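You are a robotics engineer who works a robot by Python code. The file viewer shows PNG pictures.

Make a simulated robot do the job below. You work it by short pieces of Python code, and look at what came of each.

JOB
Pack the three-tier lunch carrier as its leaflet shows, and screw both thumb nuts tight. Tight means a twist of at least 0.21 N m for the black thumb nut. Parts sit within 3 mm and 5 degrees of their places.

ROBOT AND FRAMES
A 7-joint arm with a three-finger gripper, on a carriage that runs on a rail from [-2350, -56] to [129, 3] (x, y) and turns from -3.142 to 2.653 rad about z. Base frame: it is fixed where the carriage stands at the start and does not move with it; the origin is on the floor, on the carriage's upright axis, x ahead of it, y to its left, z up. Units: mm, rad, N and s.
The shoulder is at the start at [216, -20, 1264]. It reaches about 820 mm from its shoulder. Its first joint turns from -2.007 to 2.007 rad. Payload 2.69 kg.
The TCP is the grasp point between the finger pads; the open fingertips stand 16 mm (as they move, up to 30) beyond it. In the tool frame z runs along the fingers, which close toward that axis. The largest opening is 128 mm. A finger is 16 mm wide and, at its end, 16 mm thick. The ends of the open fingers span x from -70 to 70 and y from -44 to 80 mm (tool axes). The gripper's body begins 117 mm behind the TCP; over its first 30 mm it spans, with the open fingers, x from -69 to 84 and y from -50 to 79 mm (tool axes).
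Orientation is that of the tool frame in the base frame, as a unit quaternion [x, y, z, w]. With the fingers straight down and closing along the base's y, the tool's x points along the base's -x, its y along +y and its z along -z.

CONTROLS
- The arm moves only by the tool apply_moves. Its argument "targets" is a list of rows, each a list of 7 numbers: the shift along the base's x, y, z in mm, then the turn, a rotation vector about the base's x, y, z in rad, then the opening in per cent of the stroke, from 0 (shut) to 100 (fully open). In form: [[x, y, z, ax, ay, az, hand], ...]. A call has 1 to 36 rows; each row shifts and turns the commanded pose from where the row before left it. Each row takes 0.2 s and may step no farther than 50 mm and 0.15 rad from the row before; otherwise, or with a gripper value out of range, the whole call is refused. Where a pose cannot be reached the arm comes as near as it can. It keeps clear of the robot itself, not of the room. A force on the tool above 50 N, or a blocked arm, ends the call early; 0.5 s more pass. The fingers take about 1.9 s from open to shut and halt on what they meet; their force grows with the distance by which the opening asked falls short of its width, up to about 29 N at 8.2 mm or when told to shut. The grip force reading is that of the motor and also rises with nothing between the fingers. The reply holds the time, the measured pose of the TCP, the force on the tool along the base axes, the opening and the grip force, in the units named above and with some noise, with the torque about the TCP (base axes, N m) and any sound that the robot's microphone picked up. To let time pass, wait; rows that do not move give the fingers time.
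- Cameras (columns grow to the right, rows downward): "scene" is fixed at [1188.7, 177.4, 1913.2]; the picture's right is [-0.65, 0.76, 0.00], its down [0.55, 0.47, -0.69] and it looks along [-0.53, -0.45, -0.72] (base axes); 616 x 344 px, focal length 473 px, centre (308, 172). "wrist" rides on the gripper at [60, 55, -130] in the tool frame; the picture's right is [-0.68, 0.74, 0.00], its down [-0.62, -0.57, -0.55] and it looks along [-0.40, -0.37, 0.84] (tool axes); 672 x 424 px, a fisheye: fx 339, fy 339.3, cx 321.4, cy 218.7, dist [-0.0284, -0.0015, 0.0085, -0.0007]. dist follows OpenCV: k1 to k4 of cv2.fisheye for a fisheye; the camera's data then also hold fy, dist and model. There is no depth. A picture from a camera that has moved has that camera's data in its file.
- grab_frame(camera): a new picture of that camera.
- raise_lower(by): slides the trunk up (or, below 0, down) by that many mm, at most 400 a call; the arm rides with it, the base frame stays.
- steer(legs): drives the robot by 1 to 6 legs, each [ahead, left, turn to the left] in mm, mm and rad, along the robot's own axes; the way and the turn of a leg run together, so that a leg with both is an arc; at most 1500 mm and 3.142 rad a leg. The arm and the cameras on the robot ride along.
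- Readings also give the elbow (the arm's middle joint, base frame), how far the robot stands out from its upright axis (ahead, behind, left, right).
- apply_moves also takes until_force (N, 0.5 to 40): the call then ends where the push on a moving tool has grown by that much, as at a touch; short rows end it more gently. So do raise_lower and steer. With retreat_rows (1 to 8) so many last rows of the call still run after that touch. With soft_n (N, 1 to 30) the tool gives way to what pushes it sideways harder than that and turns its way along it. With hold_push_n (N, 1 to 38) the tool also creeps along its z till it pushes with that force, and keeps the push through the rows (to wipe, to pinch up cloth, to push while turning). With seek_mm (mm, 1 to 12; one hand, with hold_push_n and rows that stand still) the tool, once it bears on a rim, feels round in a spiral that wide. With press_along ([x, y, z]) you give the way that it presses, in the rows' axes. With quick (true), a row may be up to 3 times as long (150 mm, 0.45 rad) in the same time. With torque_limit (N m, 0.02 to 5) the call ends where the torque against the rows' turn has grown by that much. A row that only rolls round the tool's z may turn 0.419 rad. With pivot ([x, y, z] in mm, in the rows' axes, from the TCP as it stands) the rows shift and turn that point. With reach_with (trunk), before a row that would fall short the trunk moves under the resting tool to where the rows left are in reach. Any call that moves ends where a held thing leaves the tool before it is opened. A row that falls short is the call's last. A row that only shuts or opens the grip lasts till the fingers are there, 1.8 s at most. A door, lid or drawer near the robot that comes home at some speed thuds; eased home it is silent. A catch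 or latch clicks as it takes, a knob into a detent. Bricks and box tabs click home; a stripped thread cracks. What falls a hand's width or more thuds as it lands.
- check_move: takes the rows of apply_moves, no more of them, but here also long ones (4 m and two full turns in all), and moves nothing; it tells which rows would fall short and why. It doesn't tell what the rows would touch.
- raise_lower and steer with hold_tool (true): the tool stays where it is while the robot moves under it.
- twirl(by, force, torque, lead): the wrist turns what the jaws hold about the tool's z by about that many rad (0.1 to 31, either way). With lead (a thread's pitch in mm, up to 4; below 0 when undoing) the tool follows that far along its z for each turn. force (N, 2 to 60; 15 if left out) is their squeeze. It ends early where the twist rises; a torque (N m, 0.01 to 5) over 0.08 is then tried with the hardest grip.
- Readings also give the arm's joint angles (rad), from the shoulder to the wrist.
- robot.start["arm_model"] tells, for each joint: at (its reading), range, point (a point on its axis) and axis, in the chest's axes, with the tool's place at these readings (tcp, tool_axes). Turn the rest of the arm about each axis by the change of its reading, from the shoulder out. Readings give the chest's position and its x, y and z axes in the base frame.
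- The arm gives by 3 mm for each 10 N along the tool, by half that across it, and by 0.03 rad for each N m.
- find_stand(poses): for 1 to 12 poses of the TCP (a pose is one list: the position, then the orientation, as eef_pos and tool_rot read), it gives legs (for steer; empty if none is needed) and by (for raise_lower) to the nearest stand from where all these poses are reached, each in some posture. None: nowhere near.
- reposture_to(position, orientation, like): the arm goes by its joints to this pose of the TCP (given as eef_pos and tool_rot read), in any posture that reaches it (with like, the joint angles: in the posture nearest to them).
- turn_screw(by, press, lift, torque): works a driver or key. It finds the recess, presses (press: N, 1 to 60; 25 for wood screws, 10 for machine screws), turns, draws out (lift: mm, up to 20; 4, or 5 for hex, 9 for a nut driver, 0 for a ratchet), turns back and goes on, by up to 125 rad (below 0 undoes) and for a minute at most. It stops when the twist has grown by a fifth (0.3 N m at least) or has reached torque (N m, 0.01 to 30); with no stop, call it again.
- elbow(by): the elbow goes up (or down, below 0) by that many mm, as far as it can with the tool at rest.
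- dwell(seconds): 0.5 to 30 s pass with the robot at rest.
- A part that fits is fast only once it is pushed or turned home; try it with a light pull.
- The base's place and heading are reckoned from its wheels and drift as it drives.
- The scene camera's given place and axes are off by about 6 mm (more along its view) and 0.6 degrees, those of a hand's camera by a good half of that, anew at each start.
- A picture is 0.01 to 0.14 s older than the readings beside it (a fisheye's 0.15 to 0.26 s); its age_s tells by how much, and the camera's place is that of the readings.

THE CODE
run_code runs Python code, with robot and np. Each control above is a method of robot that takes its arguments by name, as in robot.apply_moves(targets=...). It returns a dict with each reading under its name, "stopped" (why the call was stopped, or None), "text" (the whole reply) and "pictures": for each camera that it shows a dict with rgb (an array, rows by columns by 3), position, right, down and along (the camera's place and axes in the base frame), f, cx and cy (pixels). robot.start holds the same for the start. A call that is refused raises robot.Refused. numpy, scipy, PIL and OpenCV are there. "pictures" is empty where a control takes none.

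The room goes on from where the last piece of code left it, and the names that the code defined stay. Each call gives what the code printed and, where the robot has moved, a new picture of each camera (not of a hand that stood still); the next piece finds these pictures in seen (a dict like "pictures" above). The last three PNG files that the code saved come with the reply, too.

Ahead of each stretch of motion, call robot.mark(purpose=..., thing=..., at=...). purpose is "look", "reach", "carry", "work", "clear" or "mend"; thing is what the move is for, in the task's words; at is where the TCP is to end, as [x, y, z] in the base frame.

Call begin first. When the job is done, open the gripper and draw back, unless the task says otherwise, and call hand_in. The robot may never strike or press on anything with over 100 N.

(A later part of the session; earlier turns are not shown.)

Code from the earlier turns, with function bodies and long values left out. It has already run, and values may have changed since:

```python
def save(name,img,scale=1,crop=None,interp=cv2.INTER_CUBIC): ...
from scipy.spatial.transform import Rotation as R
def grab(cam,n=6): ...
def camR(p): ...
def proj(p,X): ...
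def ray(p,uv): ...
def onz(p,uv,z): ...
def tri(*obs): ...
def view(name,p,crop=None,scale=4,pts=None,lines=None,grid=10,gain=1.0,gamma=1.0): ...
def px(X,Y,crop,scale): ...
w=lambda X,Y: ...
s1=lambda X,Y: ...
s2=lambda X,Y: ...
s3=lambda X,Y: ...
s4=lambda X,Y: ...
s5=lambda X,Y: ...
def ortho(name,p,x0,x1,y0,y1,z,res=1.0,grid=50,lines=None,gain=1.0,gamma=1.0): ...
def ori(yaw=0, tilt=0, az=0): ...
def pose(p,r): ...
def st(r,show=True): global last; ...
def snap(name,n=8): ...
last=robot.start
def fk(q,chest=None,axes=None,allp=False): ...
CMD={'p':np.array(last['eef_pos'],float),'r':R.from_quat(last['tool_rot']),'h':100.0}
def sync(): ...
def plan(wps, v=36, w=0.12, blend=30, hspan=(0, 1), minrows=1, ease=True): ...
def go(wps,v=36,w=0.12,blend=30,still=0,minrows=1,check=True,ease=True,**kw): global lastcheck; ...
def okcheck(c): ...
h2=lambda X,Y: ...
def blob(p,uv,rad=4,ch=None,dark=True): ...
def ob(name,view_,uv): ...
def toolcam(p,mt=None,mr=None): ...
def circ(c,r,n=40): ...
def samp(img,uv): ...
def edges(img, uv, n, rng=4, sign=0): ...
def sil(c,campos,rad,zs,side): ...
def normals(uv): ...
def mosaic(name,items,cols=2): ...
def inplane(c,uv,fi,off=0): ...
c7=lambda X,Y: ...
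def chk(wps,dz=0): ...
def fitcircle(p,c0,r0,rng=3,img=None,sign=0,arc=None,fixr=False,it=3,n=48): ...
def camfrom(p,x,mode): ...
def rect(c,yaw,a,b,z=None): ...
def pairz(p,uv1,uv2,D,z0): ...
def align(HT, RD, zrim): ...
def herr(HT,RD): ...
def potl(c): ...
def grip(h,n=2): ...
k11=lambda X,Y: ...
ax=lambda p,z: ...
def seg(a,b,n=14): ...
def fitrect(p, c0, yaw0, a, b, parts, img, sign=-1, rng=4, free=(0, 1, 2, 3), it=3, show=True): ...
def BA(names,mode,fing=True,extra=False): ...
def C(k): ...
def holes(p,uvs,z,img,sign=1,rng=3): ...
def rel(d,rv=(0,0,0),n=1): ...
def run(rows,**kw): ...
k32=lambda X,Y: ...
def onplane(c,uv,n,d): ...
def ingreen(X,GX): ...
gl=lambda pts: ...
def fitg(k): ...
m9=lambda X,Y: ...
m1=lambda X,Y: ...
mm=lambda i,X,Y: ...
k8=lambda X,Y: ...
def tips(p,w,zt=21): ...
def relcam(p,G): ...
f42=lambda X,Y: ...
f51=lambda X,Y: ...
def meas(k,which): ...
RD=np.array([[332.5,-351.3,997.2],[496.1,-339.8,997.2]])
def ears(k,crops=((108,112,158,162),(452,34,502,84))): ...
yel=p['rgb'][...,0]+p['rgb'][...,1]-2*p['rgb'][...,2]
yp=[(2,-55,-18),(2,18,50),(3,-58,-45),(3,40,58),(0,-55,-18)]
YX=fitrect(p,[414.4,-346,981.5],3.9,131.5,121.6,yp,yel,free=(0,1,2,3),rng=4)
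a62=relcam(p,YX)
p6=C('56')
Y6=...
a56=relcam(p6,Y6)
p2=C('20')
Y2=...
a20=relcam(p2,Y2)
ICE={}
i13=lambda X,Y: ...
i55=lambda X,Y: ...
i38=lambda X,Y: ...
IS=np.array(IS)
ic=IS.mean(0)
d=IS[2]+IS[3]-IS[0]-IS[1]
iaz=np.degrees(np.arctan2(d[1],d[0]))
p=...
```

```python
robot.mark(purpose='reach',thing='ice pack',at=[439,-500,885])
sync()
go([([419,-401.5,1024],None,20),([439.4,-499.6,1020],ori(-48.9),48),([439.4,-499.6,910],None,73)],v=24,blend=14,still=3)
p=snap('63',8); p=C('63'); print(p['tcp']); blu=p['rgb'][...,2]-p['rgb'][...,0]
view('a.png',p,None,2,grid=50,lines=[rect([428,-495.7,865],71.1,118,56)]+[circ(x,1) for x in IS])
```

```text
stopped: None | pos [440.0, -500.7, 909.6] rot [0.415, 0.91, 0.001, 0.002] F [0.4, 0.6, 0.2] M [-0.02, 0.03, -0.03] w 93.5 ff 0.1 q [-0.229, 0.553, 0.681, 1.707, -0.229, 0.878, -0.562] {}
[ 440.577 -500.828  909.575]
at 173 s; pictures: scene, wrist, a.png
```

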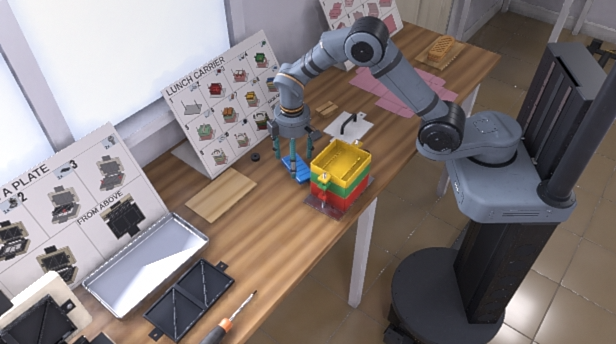

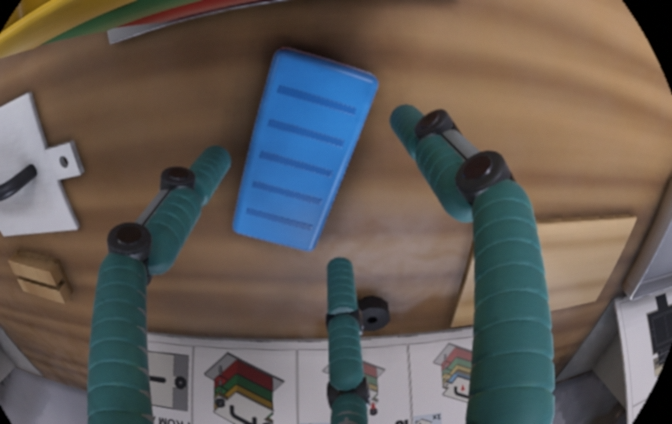

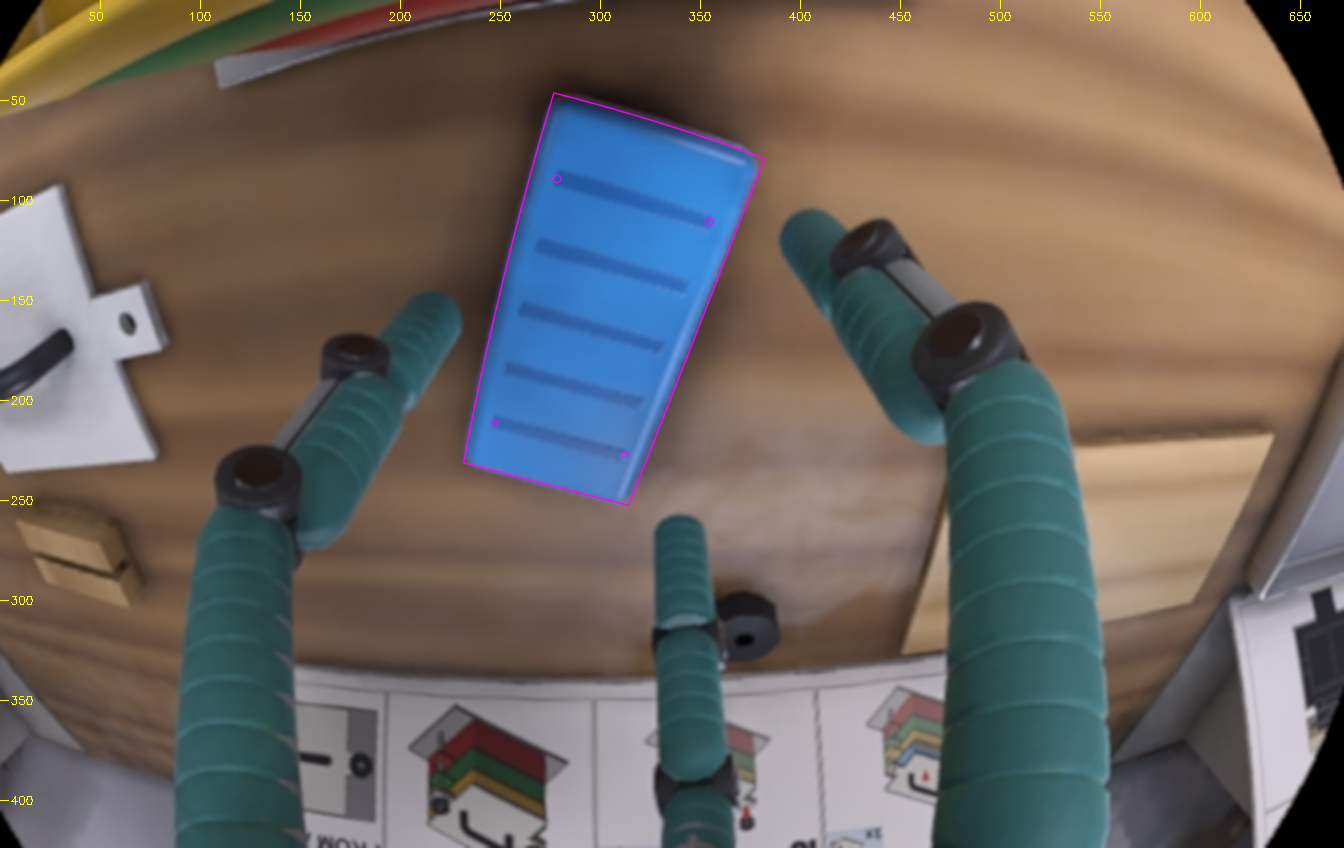

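```python
go([(CMD['p']+[-1,0.8,-24.7],)],v=10,still=1)
grip(56,2)
p=snap('64',6); p=C('64'); print(p['tcp']); blu=p['rgb'][...,2]-p['rgb'][...,0]
x=fitrect(p,[428,-495.7,865],71.1,118,56,[(0,-20,20),(1,-52,-30),(1,20,50),(2,-20,20),(3,-25,25)],blu,free=(0,1,3,4,5),rng=5)
ICT=p['rot'].inv().apply(np.array([x[:3],x[:3]+R.from_euler('z',x[3],degrees=True).apply([59,0,0])])-p['tcp'])
view('b.png',p,(180,30,450,300),3.5,grid=20,lines=[rect(x[:3],x[3],x[4],x[5])])
assert last['gripper_width']>77
robot.mark(purpose='carry',thing='ice pack',at=[415,-358,996])
go([([439,-502,1005],),([432,-470,1040],ori(-68)),([415.1,-357.7,1040],ori(-116.1)),([415.1,-357.7,1023],)],v=26,w=0.13,blend=14,still=3)
p=snap('65',8); p=C('65'); print(p['tcp']); view('a.png',p,None,2,grid=50,lines=[rect([414.3,-345.7,982],3.9,131.5,121.6)])
```

```text
stopped: None | pos [438.6, -497.7, 885.6] rot [0.415, 0.91, 0.001, 0.001] F [0.3, -0.1, -0.5] M [-0.01, 0.05, 0.0] w 93.5 ff 0.0 q [-0.239, 0.569, 0.731, 1.731, -0.202, 0.789, -0.545] {}
stopped: None | pos [438.4, -497.7, 885.9] rot [0.415, 0.91, 0.001, 0.001] F [-0.2, -1.0, 1.0] M [0.0, 0.03, -0.01] w 78.7 ff 20.1 q [-0.239, 0.569, 0.73, 1.731, -0.202, 0.791, -0.545] {}
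[ 438.794 -497.518  885.629]
[ 427.165 -494.837  865.      71.132  117.918   55.464] res 0.09 1.0
stopped: None | pos [414.1, -357.4, 1021.6] rot [0.849, 0.529, -0.002, -0.001] F [0.6, 0.5, -0.7] M [0.0, 0.01, -0.02] w 78.7 ff 20.5 q [-0.494, 0.826, 0.127, 2.089, -0.297, 1.086, 0.543] {}
[ 414.073 -357.621 1022.659]
at 180 s; pictures: scene, wrist, b.png, a.png
```

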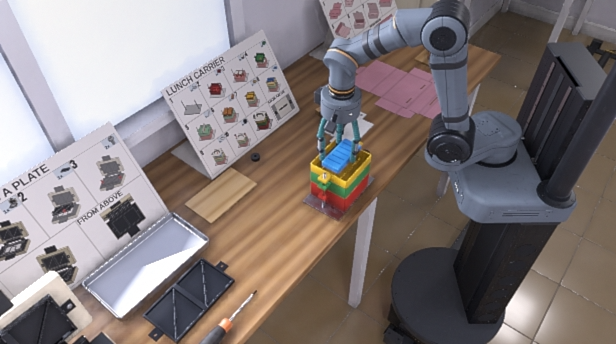

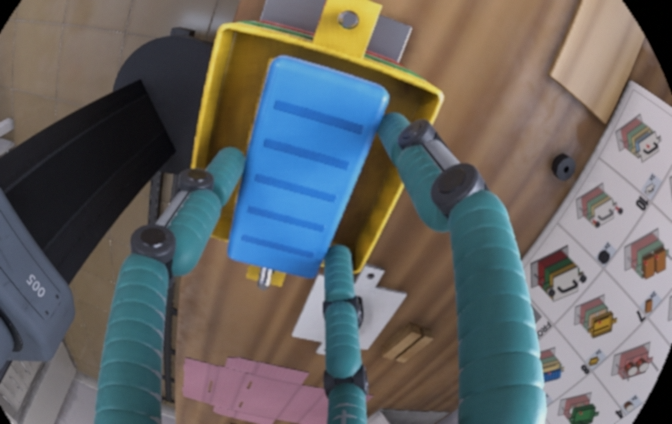

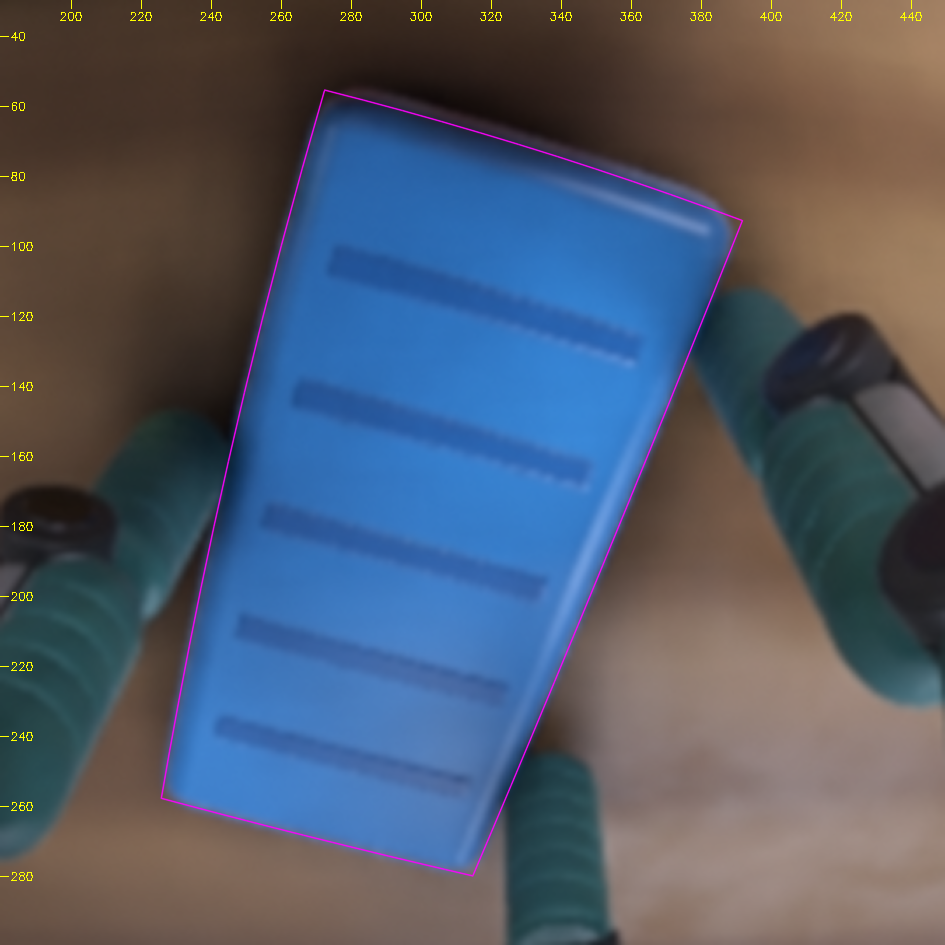

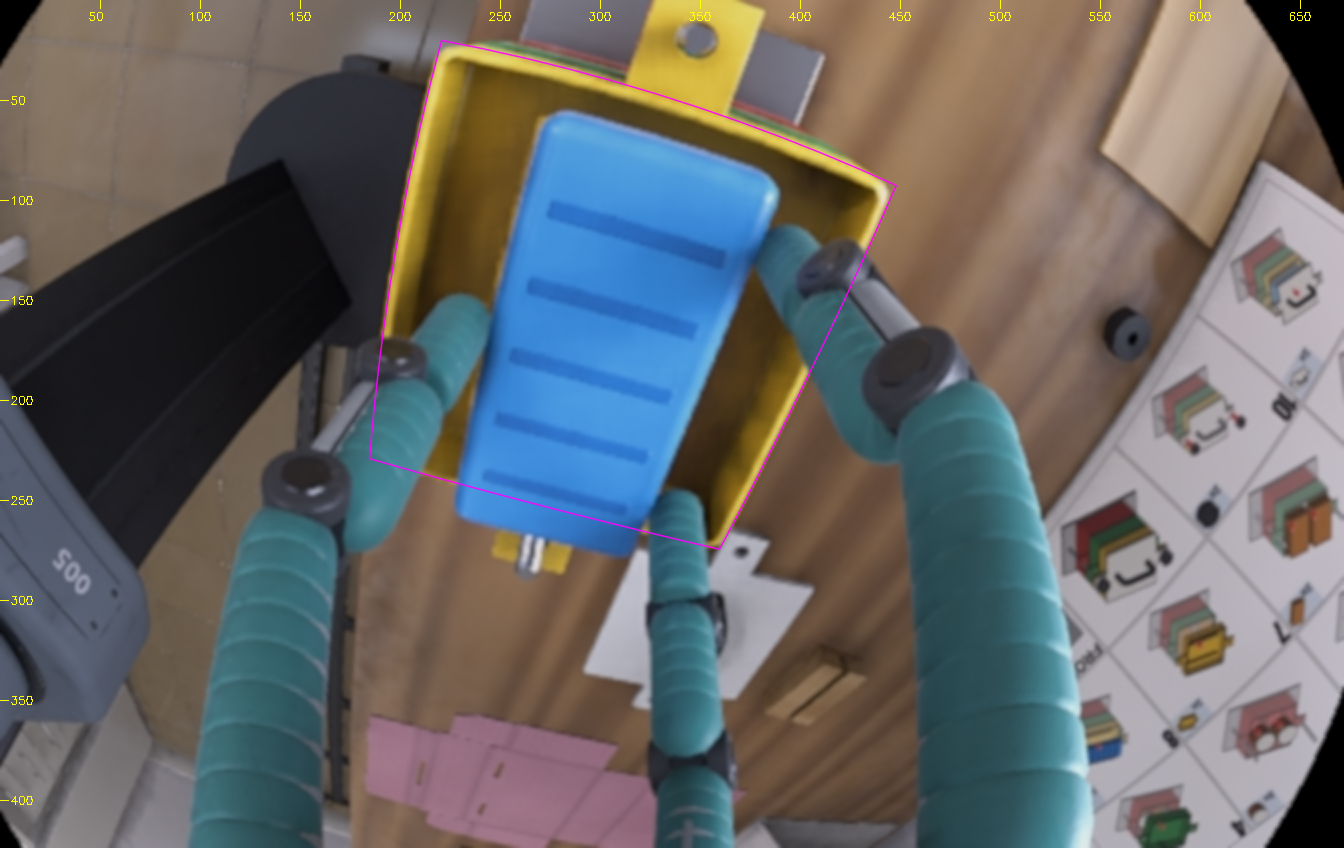

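```python
def fity(k,parts,rng=4):
    p=C(k); yel=p['rgb'][...,0]+p['rgb'][...,1]-1.3*p['rgb'][...,2]
    Y=fitrect(p,[414.3,-345.7,982],3.9,131.5,121.6,parts,yel,free=(0,1,2,3),rng=rng); print(ingreen(p['tcp']+p['rot'].apply(ICT),Y)); return Y
yp2=[(1,-15,55),(3,-55,8),(3,48,58),(0,-55,-20),(0,20,55)]
YX=fity('65',yp2); p=C('65')
rr=pairz(p,h2(528,570),h2(696,38),164,997); print(rr,ingreen(rr,YX))
```

```text
[ 415.115 -345.315  981.933    4.075  131.5    121.6  ] res 0.11 0.96
[[-3.252 -0.271 20.139]
 [55.747 -0.256 19.821]]
[[ 332.423 -350.734  996.307]
 [ 495.957 -338.371  996.307]] [[-82.868   0.472  14.374]
 [ 81.131   1.182  14.374]]
at 180 s; pictures: none, as the robot has not moved
```

```python
run(rel([2.8,0.7,-2])+rel([0,0,-14],n=4)+rel([0,0,-14],n=7),until_force=3.5)
st(robot.dwell(seconds=0.5)); print(last['mean force'])
snap('66',8); YX=fity('66',[(1,5,55),(3,-55,-5),(3,50,58),(0,-55,-20),(0,20,55)],5); p=C('66')
view('a.png',p,(150,0,500,330),3.4,grid=20,lines=[rect(YX[:3],YX[3],131.5,121.6)])
```

```text
stopped: stopped in row 12: the force on the tool changed by as much as was asked; the commanded pose now lies on the row's line, as far along as the tool got | pos [418.4, -358.1, 996.5] rot [0.849, 0.529, -0.002, 0.0] F [-1.3, 0.8, 0.4] M [-0.01, -0.05, -0.02] w 78.7 ff 20.1 q [-0.513, 0.841, 0.185, 2.142, -0.255, 0.951, 0.585] {}
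stopped: None | pos [418.4, -358.1, 996.5] rot [0.848, 0.53, -0.002, 0.0] F [-0.3, 0.3, 0.7] M [-0.01, -0.08, -0.03] w 78.7 ff 19.8 q [-0.513, 0.841, 0.185, 2.142, -0.255, 0.951, 0.585] {}
[-0.06, 0.17, 0.37]
[ 416.394 -345.914  982.447    4.105  131.5    121.6  ] res 0.09 0.95
[[-0.883 -0.176 -6.884]
 [58.116 -0.078 -7.128]]
at 183 s; pictures: scene, wrist, a.png
```

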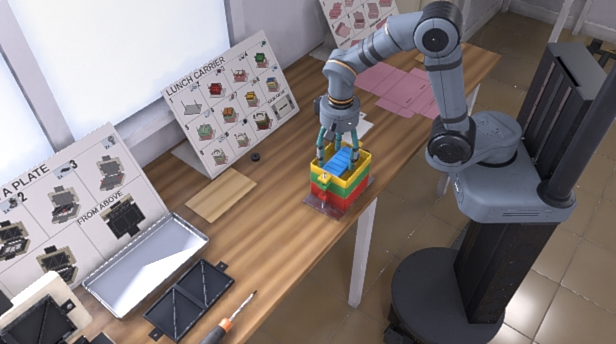

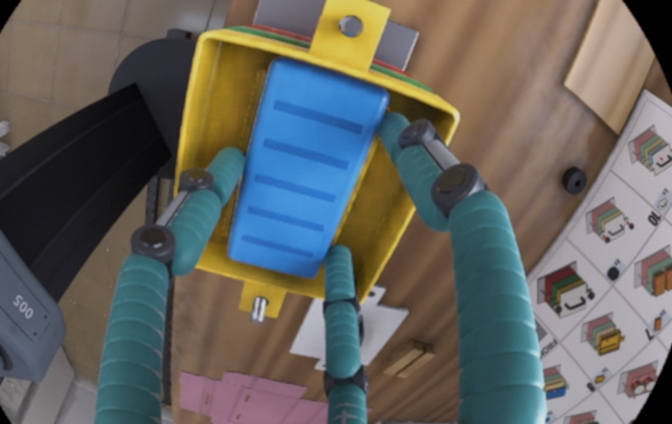

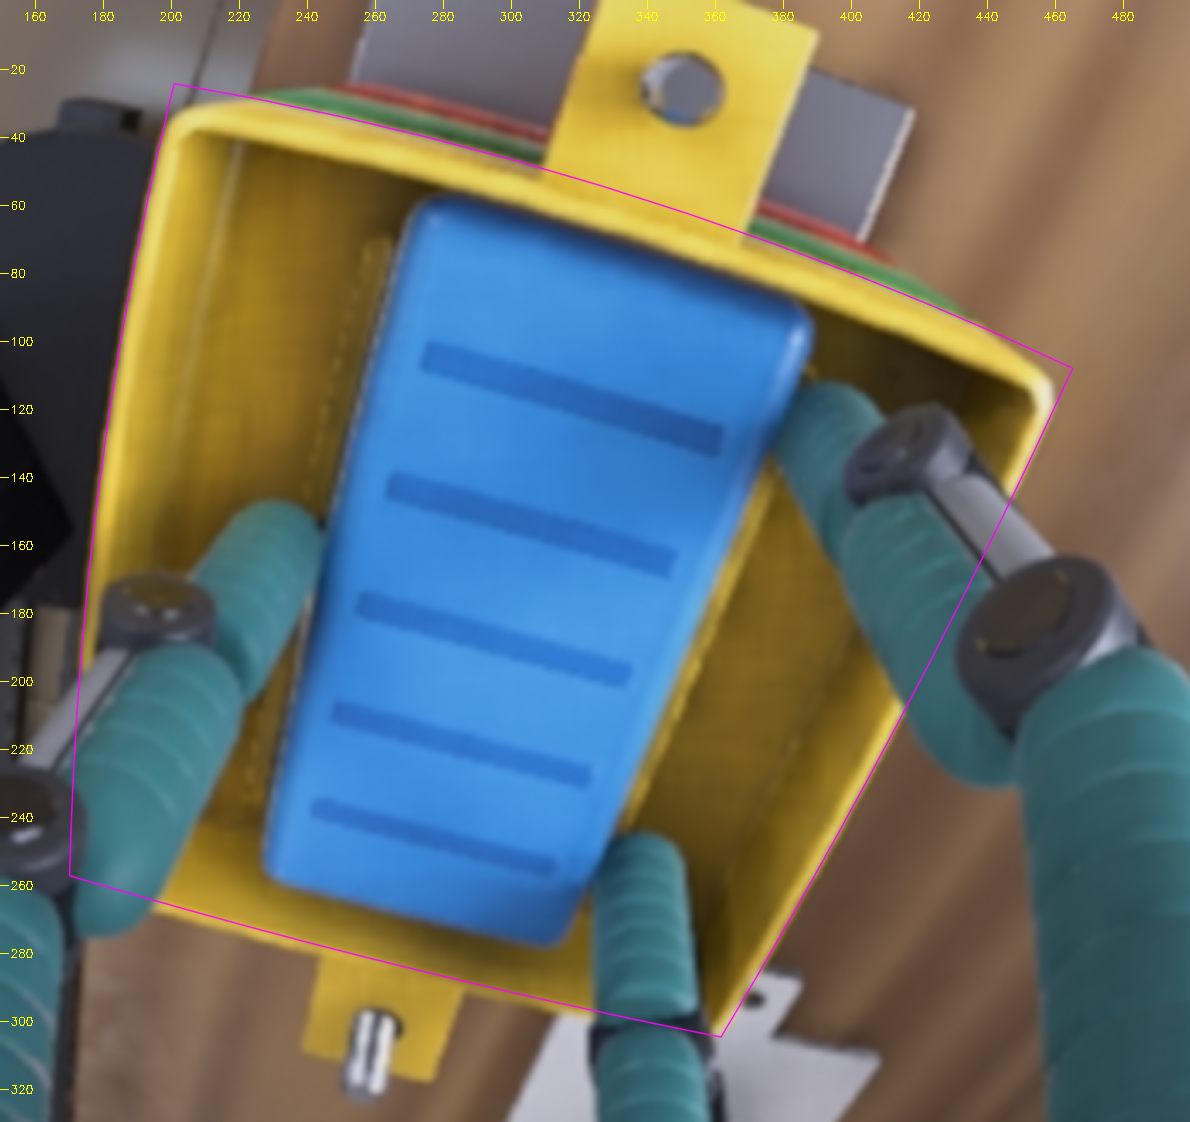

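```python
robot.mark(purpose='clear',thing='ice pack',at=[418,-358,1045])
grip(68,2); snap('67',6); p=C('67')
YX=fity('67',[(1,15,55),(3,-55,-15),(3,52,58)],5) if False else YX
mosaic('a.png',[(C('55'),(410,220,540,360),5,dict(grid=20)),(C('9'),(55,180,195,300),5,dict(grid=20)),(C('40'),(185,245,335,365),4.6,dict(grid=20)),(C('5'),(400,200,545,320),4.8,dict(grid=20))])
view('b.png',p,(150,0,500,330),2.4,grid=20)
```

```text
stopped: None | pos [418.5, -358.1, 996.5] rot [0.848, 0.53, -0.002, 0.0] F [-1.1, 0.5, -0.6] M [-0.02, -0.01, 0.01] w 86.9 ff 0.1 q [-0.513, 0.841, 0.185, 2.142, -0.255, 0.951, 0.585] {}
at 184 s; pictures: scene, wrist, a.png, b.png
```

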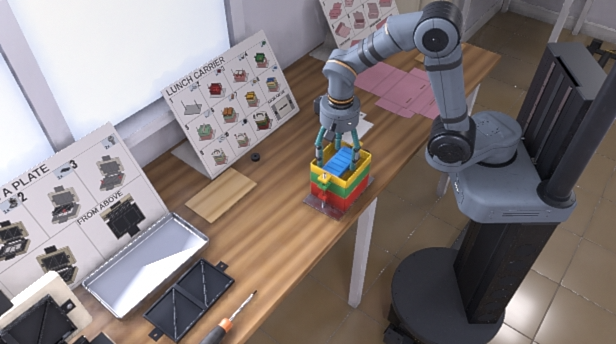

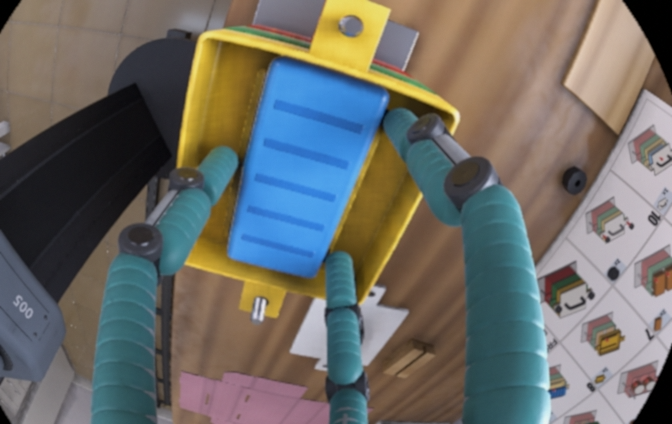

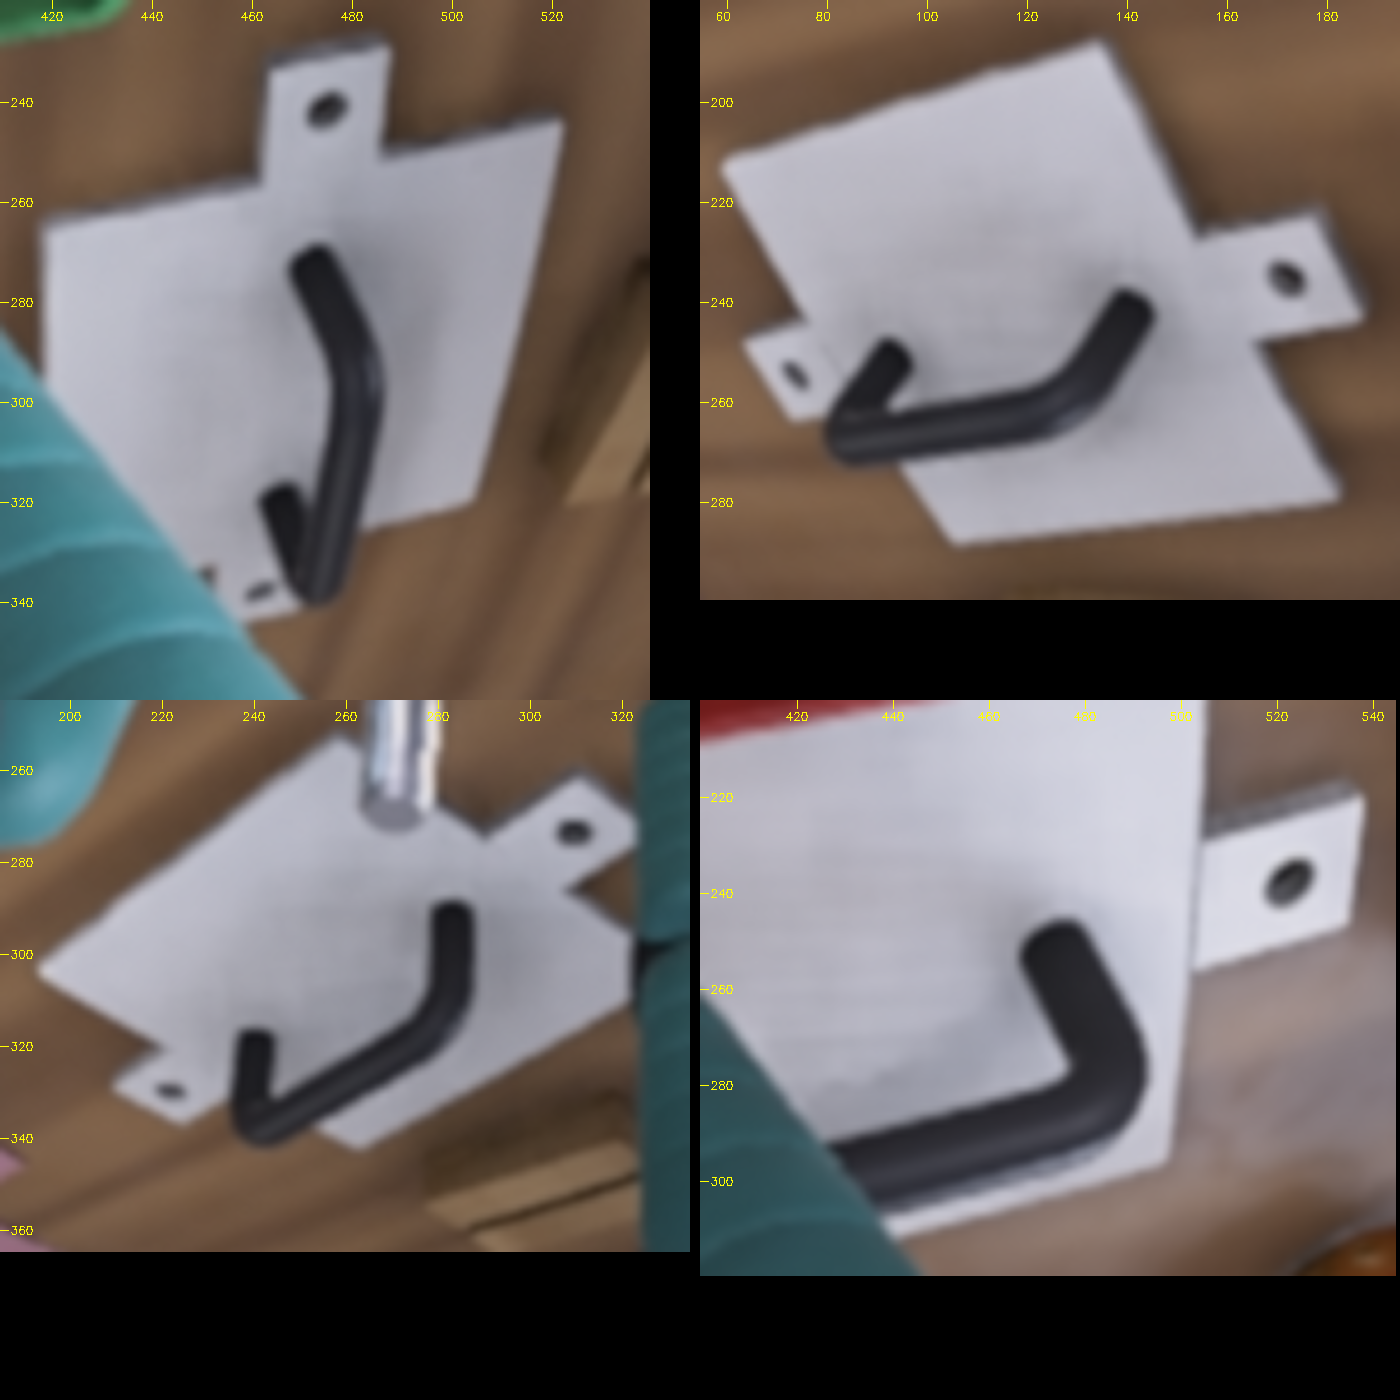

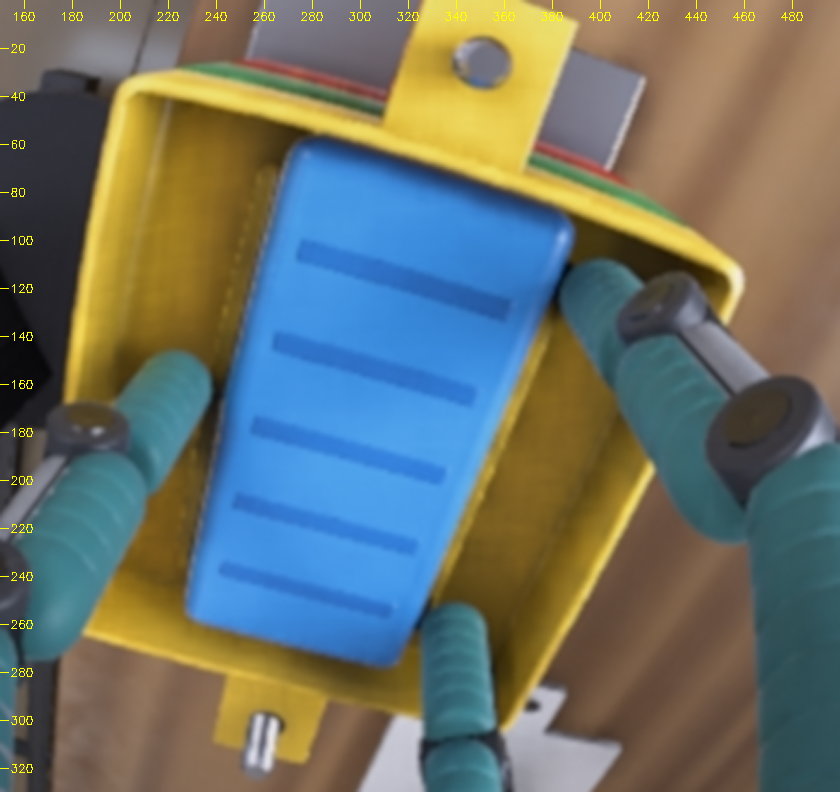

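```python
nL=np.array([-np.sin(np.radians(3.7)),np.cos(np.radians(3.7)),0]); dL=nL@np.array([170,-490.7,0])
for k,uvs in [('9',[px(960-700,408,(55,180),5),px(968-700,455,(55,180),5)]),('5',[px(970-700,1103-700,(400,200),4.8),px(995-700,1183-700,(400,200),4.8)]),('40',[px(340,1070-700,(185,245),4.6),px(358,1100-700,(185,245),4.6)])]:
    a=onplane(C(k),uvs,nL,dL); m=onplane(C(k),[np.mean(uvs,0)],nL,dL)[0]; r_=ray(C(k),uvs); print(k,m,np.linalg.norm(r_[0]-r_[1])*np.linalg.norm(m-C(k)['position']))
robot.mark(purpose='reach',thing='lid',at=[170,-486,895])
sync()
go([([418,-358.5,1048],None,68),([330,-440,1045],ori(-92),50),([169.7,-486.3,985],ori(-56.3),30),([169.7,-486.3,935],)],v=30,w=0.13,blend=18,still=3)
p=snap('68',8); p=C('68'); print(p['tcp'])
H=holes(p,proj(p,[[88,-496,855.5],[252,-485.5,855.5]]),855.5,p['rgb'][...,0],rng=5); print(H,H.mean(0),np.degrees(np.arctan2(*(H[1]-H[0])[[1,0]])))
view('a.png',p,None,2,grid=50,lines=[circ(h,4.7) for h in H])
```

```text
9 [ 180.716 -490.007  893.856] 9.93159601330496
5 [ 188.57  -489.499  889.674] 11.556096893351405
40 [ 173.651 -490.464  891.989] 8.80393091037093
stopped: None | pos [169.9, -484.1, 934.2] rot [0.472, 0.882, -0.001, -0.002] F [0.0, -0.2, -0.5] M [0.04, 0.01, -0.03] w 39.0 ff 0.1 q [0.183, 0.764, 0.422, 2.093, -0.194, 0.728, -1.012] {}
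[ 170.152 -483.857  933.938]
hole [  89.141 -495.539  855.5  ] 4.43 0.05
hole [ 253.81  -484.875  855.5  ] 4.42 0.06
[[  89.724 -494.976  856.777]
 [ 253.381 -484.377  856.777]] [ 171.553 -489.676  856.777] 3.705351056590278
at 188 s; pictures: scene, wrist, a.png
```

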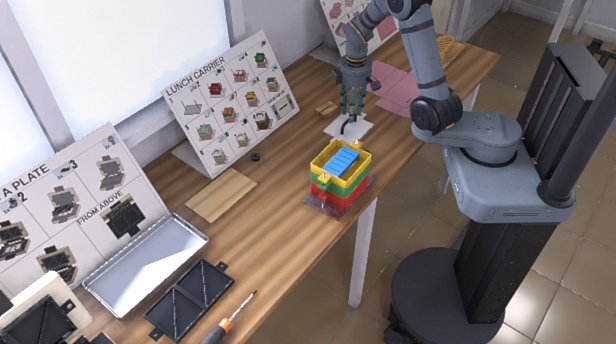

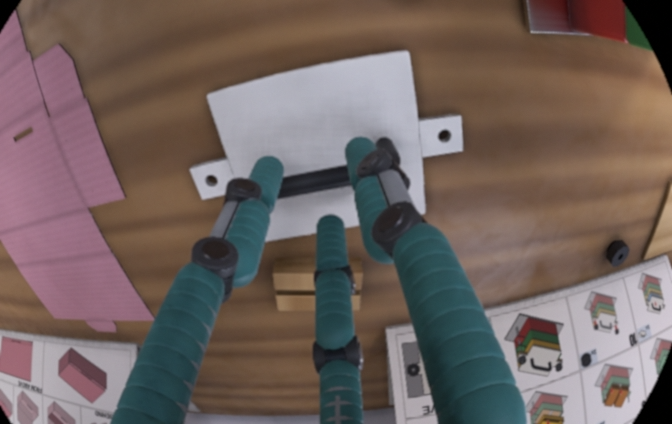

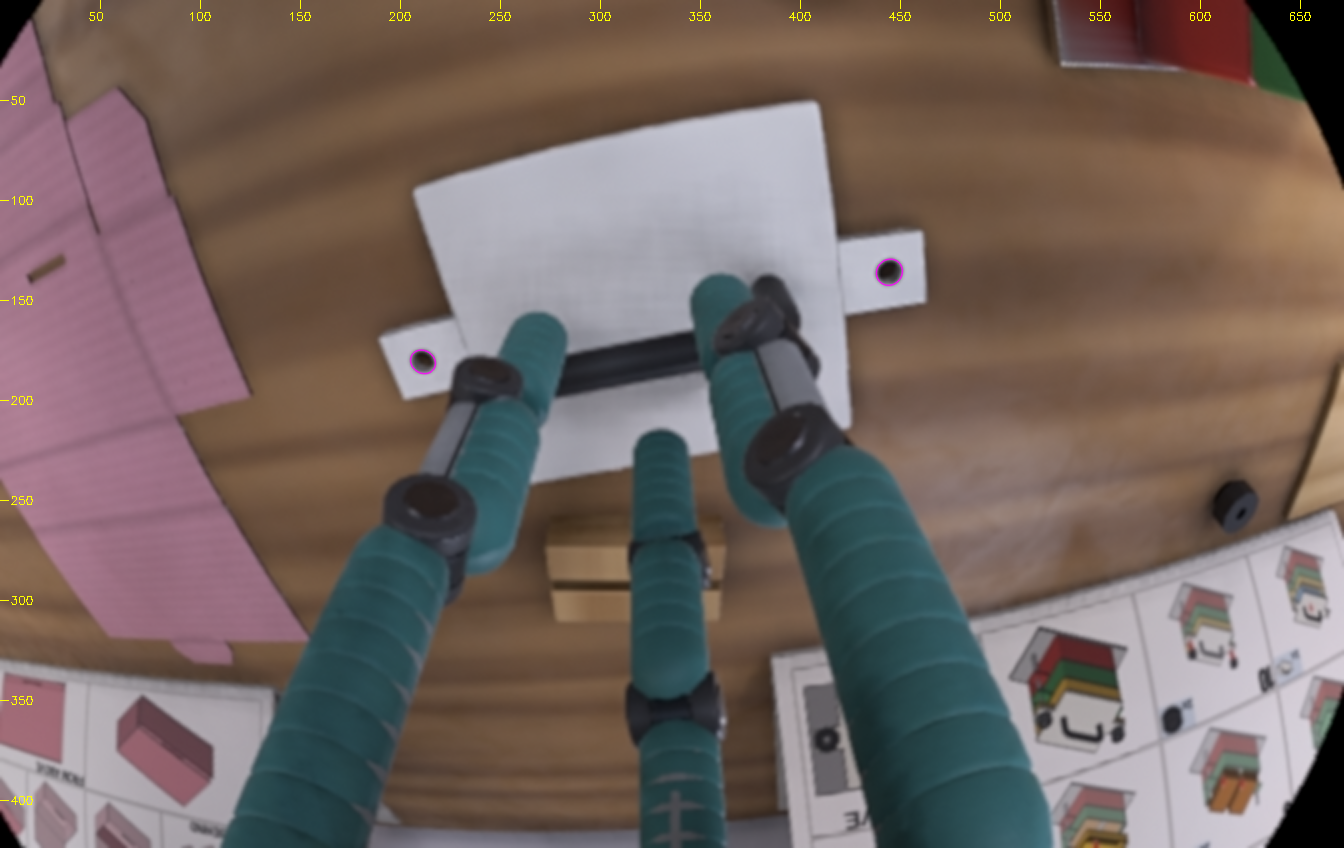

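```python
go([(CMD['p']+[1.1,-0.8,-31],None,24)],v=12,still=1)
grip(0,2)
p=snap('69',8); p=C('69'); print(p['tcp'])
H=holes(p,proj(p,H),856.7,p['rgb'][...,0],rng=6); HT=p['rot'].inv().apply(H-p['tcp']); print(H,HT)
assert last['gripper_width']>14
pos,r_,yaw=align(HT,RD,1009); print(pos,yaw)
robot.mark(purpose='carry',thing='lid',at=[414,-341,1034])
side=pos+[-1.8,27,0]
go([([171,-485,960],),([205,-478,1075],),([side[0]-15,side[1]-12,1078],r_),(side+[0,0,1],)],v=26,blend=18,still=4)
p=snap('70',8); p=C('70'); print(p['tcp']); ls=[circ(x,3.2) for x in RD]+[circ(p['tcp']+p['rot'].apply(h),4.5) for h in HT]
mosaic('a.png',[(p,(165,160,275,270),6.5,dict(lines=ls)),(p,(410,110,520,220),6.5,dict(lines=ls))])
```

```text
stopped: None | pos [169.1, -486.4, 902.8] rot [0.472, 0.882, -0.001, -0.002] F [0.1, -0.6, 0.4] M [0.01, 0.01, -0.02] w 31.6 ff 0.1 q [0.169, 0.78, 0.513, 2.11, -0.161, 0.602, -0.977] {}
stopped: None | pos [169.3, -486.5, 902.8] rot [0.472, 0.882, -0.001, -0.002] F [-1.6, -0.5, 0.4] M [-0.04, 0.04, -0.03] w 19.7 ff 29.6 q [0.169, 0.782, 0.513, 2.11, -0.161, 0.602, -0.977] {}
[ 169.748 -486.049  902.895]
hole [  88.675 -496.275  856.7  ] 4.56 0.05
hole [ 252.759 -485.325  856.7  ] 4.57 0.04
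[[  88.934 -496.029  857.179]
 [ 252.57  -485.108  857.179]] [[ 36.421 -72.632  46.026]
 [-45.232  69.595  45.398]]
[ 413.105 -341.046 1054.712] -56.118947921777774
stopped: None | pos [409.9, -312.5, 1057.1] rot [0.472, 0.882, 0.001, 0.0] F [-1.2, -0.1, -1.5] M [0.01, 0.0, 0.0] w 19.7 ff 28.7 q [-0.389, 0.618, -0.105, 2.199, -0.339, 1.234, -0.45] {}
[ 409.588 -312.26  1057.575]
at 195 s; pictures: scene, wrist, a.png
```

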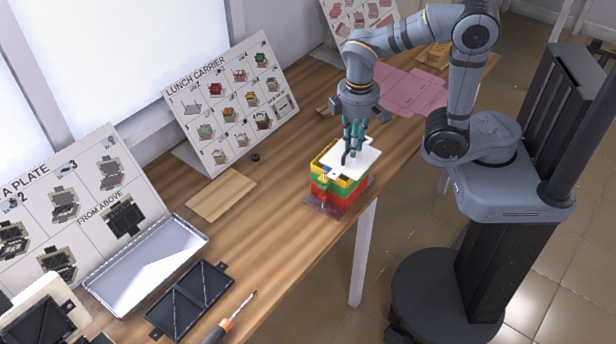

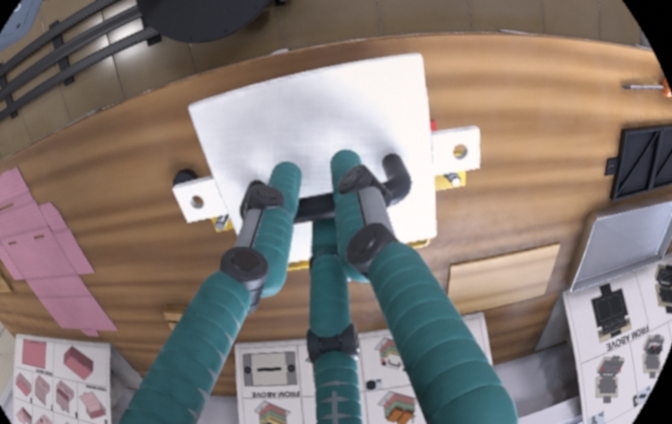

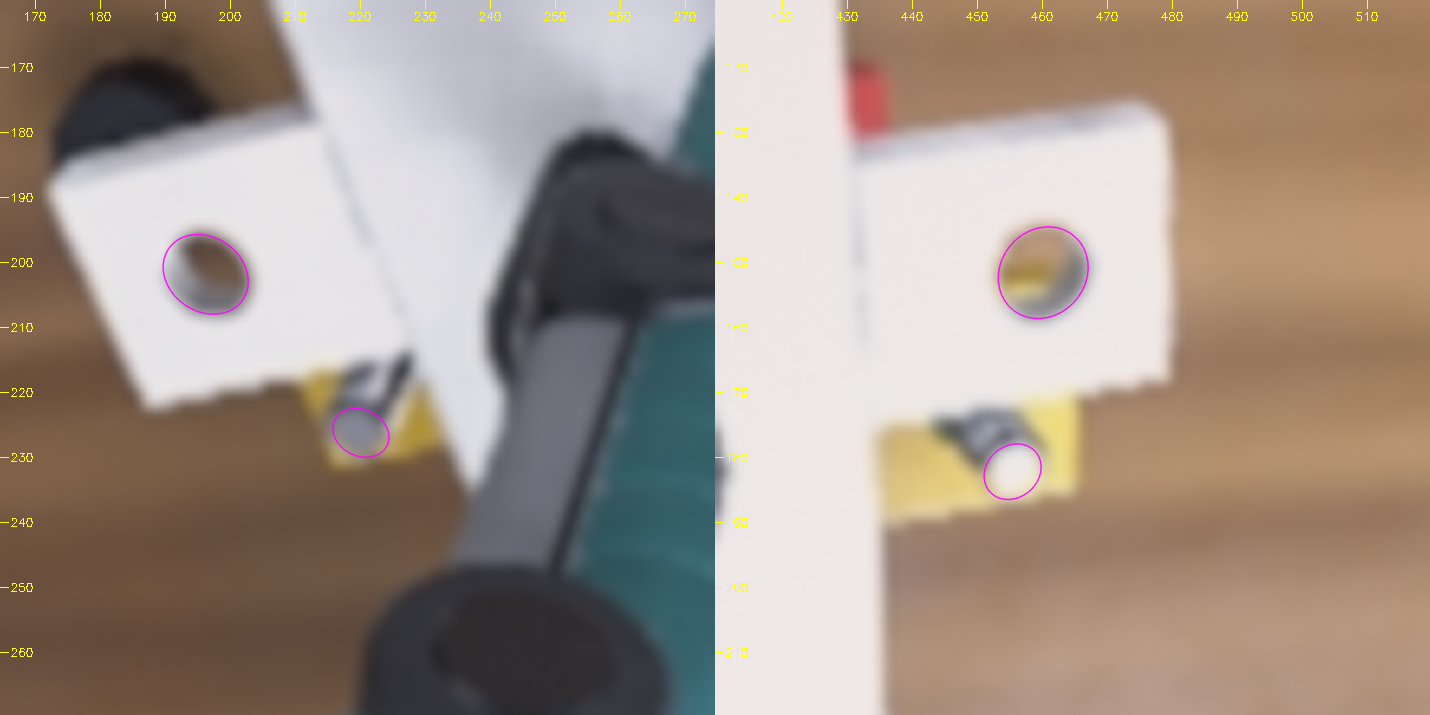

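```python
p=C('70')
RDv=pairz(p,px(358,431,(165,160),6.5),px(1013-715,471,(410,110),6.5),164,997); print(RDv)
pos,r_,yaw=align(HT,RDv,RDv[0,2]+8.5); print(pos,yaw,p['tcp'],CMD['p'])
dr=(r_*p['rot'].inv()).as_rotvec(); print(dr)
go([(CMD['p']+(pos-p['tcp'])-0.4*(CMD['p']-p['tcp']),R.from_rotvec(dr*[.5,.5,.7])*CMD['r'])],v=10,still=3)
q=ears('71',((172,177,222,227),(435,127,485,177)))
```

```text
[[ 332.447 -350.863  997.523]
 [ 496.059 -339.588  997.523]]
[ 413.064 -340.72  1051.736] -56.197609796900906 [ 409.588 -312.26  1057.575] [ 411.305 -314.046 1055.712]
[-0.002  0.001  0.002]
stopped: None | pos [410.5, -339.1, 1049.3] rot [0.472, 0.882, 0.001, 0.0] F [0.4, -0.3, -1.1] M [0.04, 0.01, 0.0] w 19.7 ff 29.0 q [-0.354, 0.606, -0.021, 2.143, -0.328, 1.199, -0.463] {}
[[-1.229  1.319  6.314]
 [-1.204  0.93   7.084]]
at 196 s; pictures: scene, wrist, a.png
```

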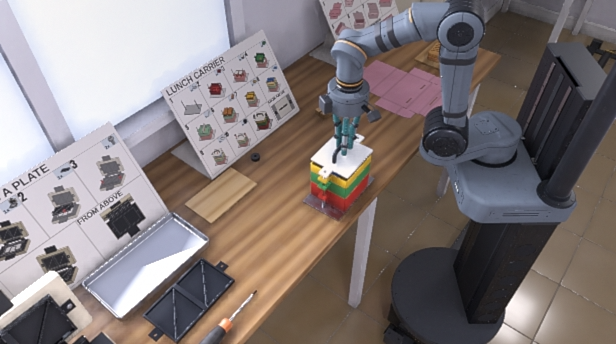

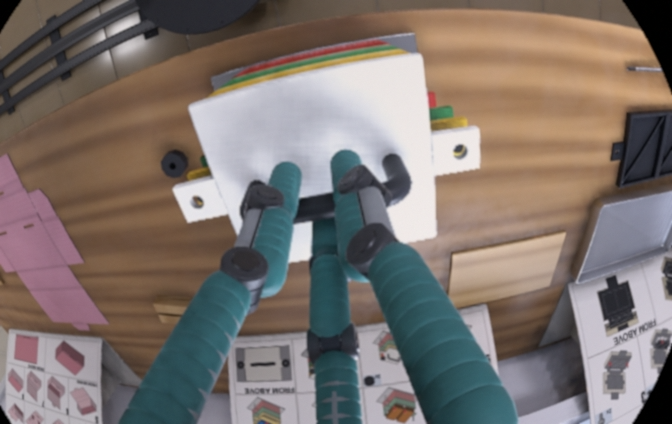

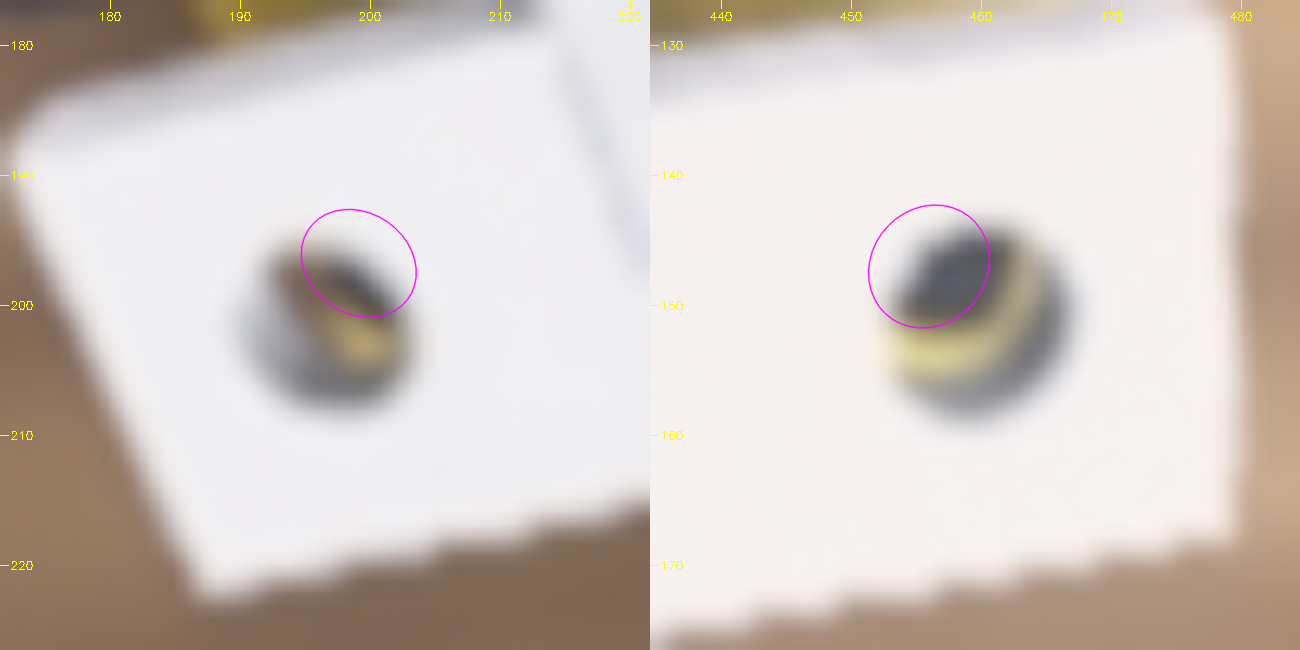

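```python
run(rel([1.3,-0.8,0])+rel([0,0,0])+rel([0,0,-21],n=11),until_force=3.5)
st(robot.dwell(seconds=0.5)); print(last['mean force'])
q=ears('72',((167,182,217,232),(438,130,488,180)))
```

```text
stopped: stopped in row 12: the force on the tool changed by as much as was asked; the commanded pose now lies on the row's line, as far along as the tool got | pos [414.3, -340.2, 1035.7] rot [0.472, 0.882, 0.0, -0.001] F [0.6, 0.3, 0.6] M [-0.05, 0.07, -0.01] w 19.2 ff 28.4 q [-0.361, 0.609, 0.009, 2.171, -0.307, 1.129, -0.435] {}
stopped: None | pos [414.3, -340.2, 1035.7] rot [0.472, 0.882, 0.0, -0.001] F [0.6, 0.1, 0.5] M [-0.05, 0.07, 0.01] w 19.2 ff 28.9 q [-0.361, 0.609, 0.009, 2.171, -0.307, 1.129, -0.435] {}
[0.48, 0.2, 0.12]
[[ 1.26   0.053 -7.647]
 [ 1.277 -0.204 -7.218]]
at 200 s; pictures: scene, wrist, a.png
```

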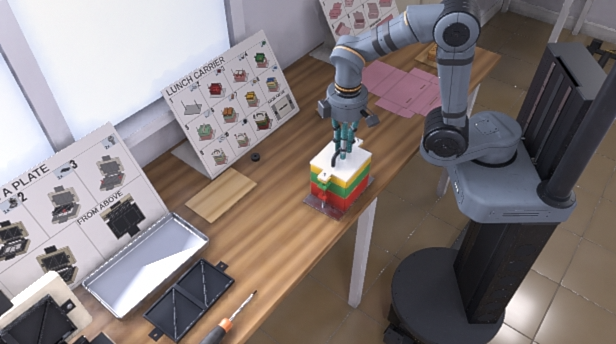

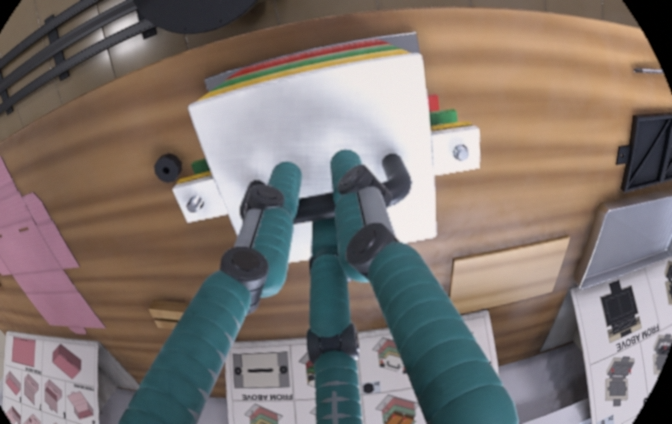

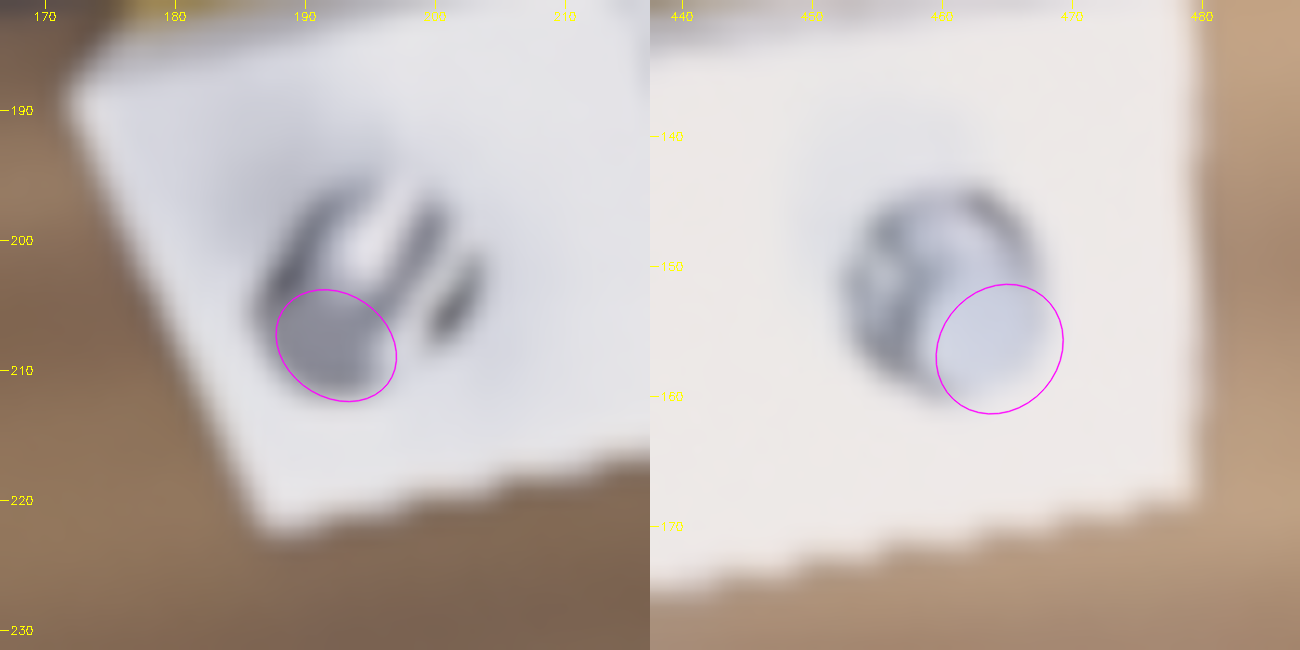

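```python
p=C('72'); S5=grab('scene',12)
view('a.png',p,(160,20,500,240),4.2,grid=20)
mosaic('b.png',[(p,(160,140,240,230),8),(p,(410,85,490,175),8),(S5,(300,135,380,225),8),(C('63'),(10,110,90,200),8)])
```

```text
at 200 s; pictures: a.png, b.png
```

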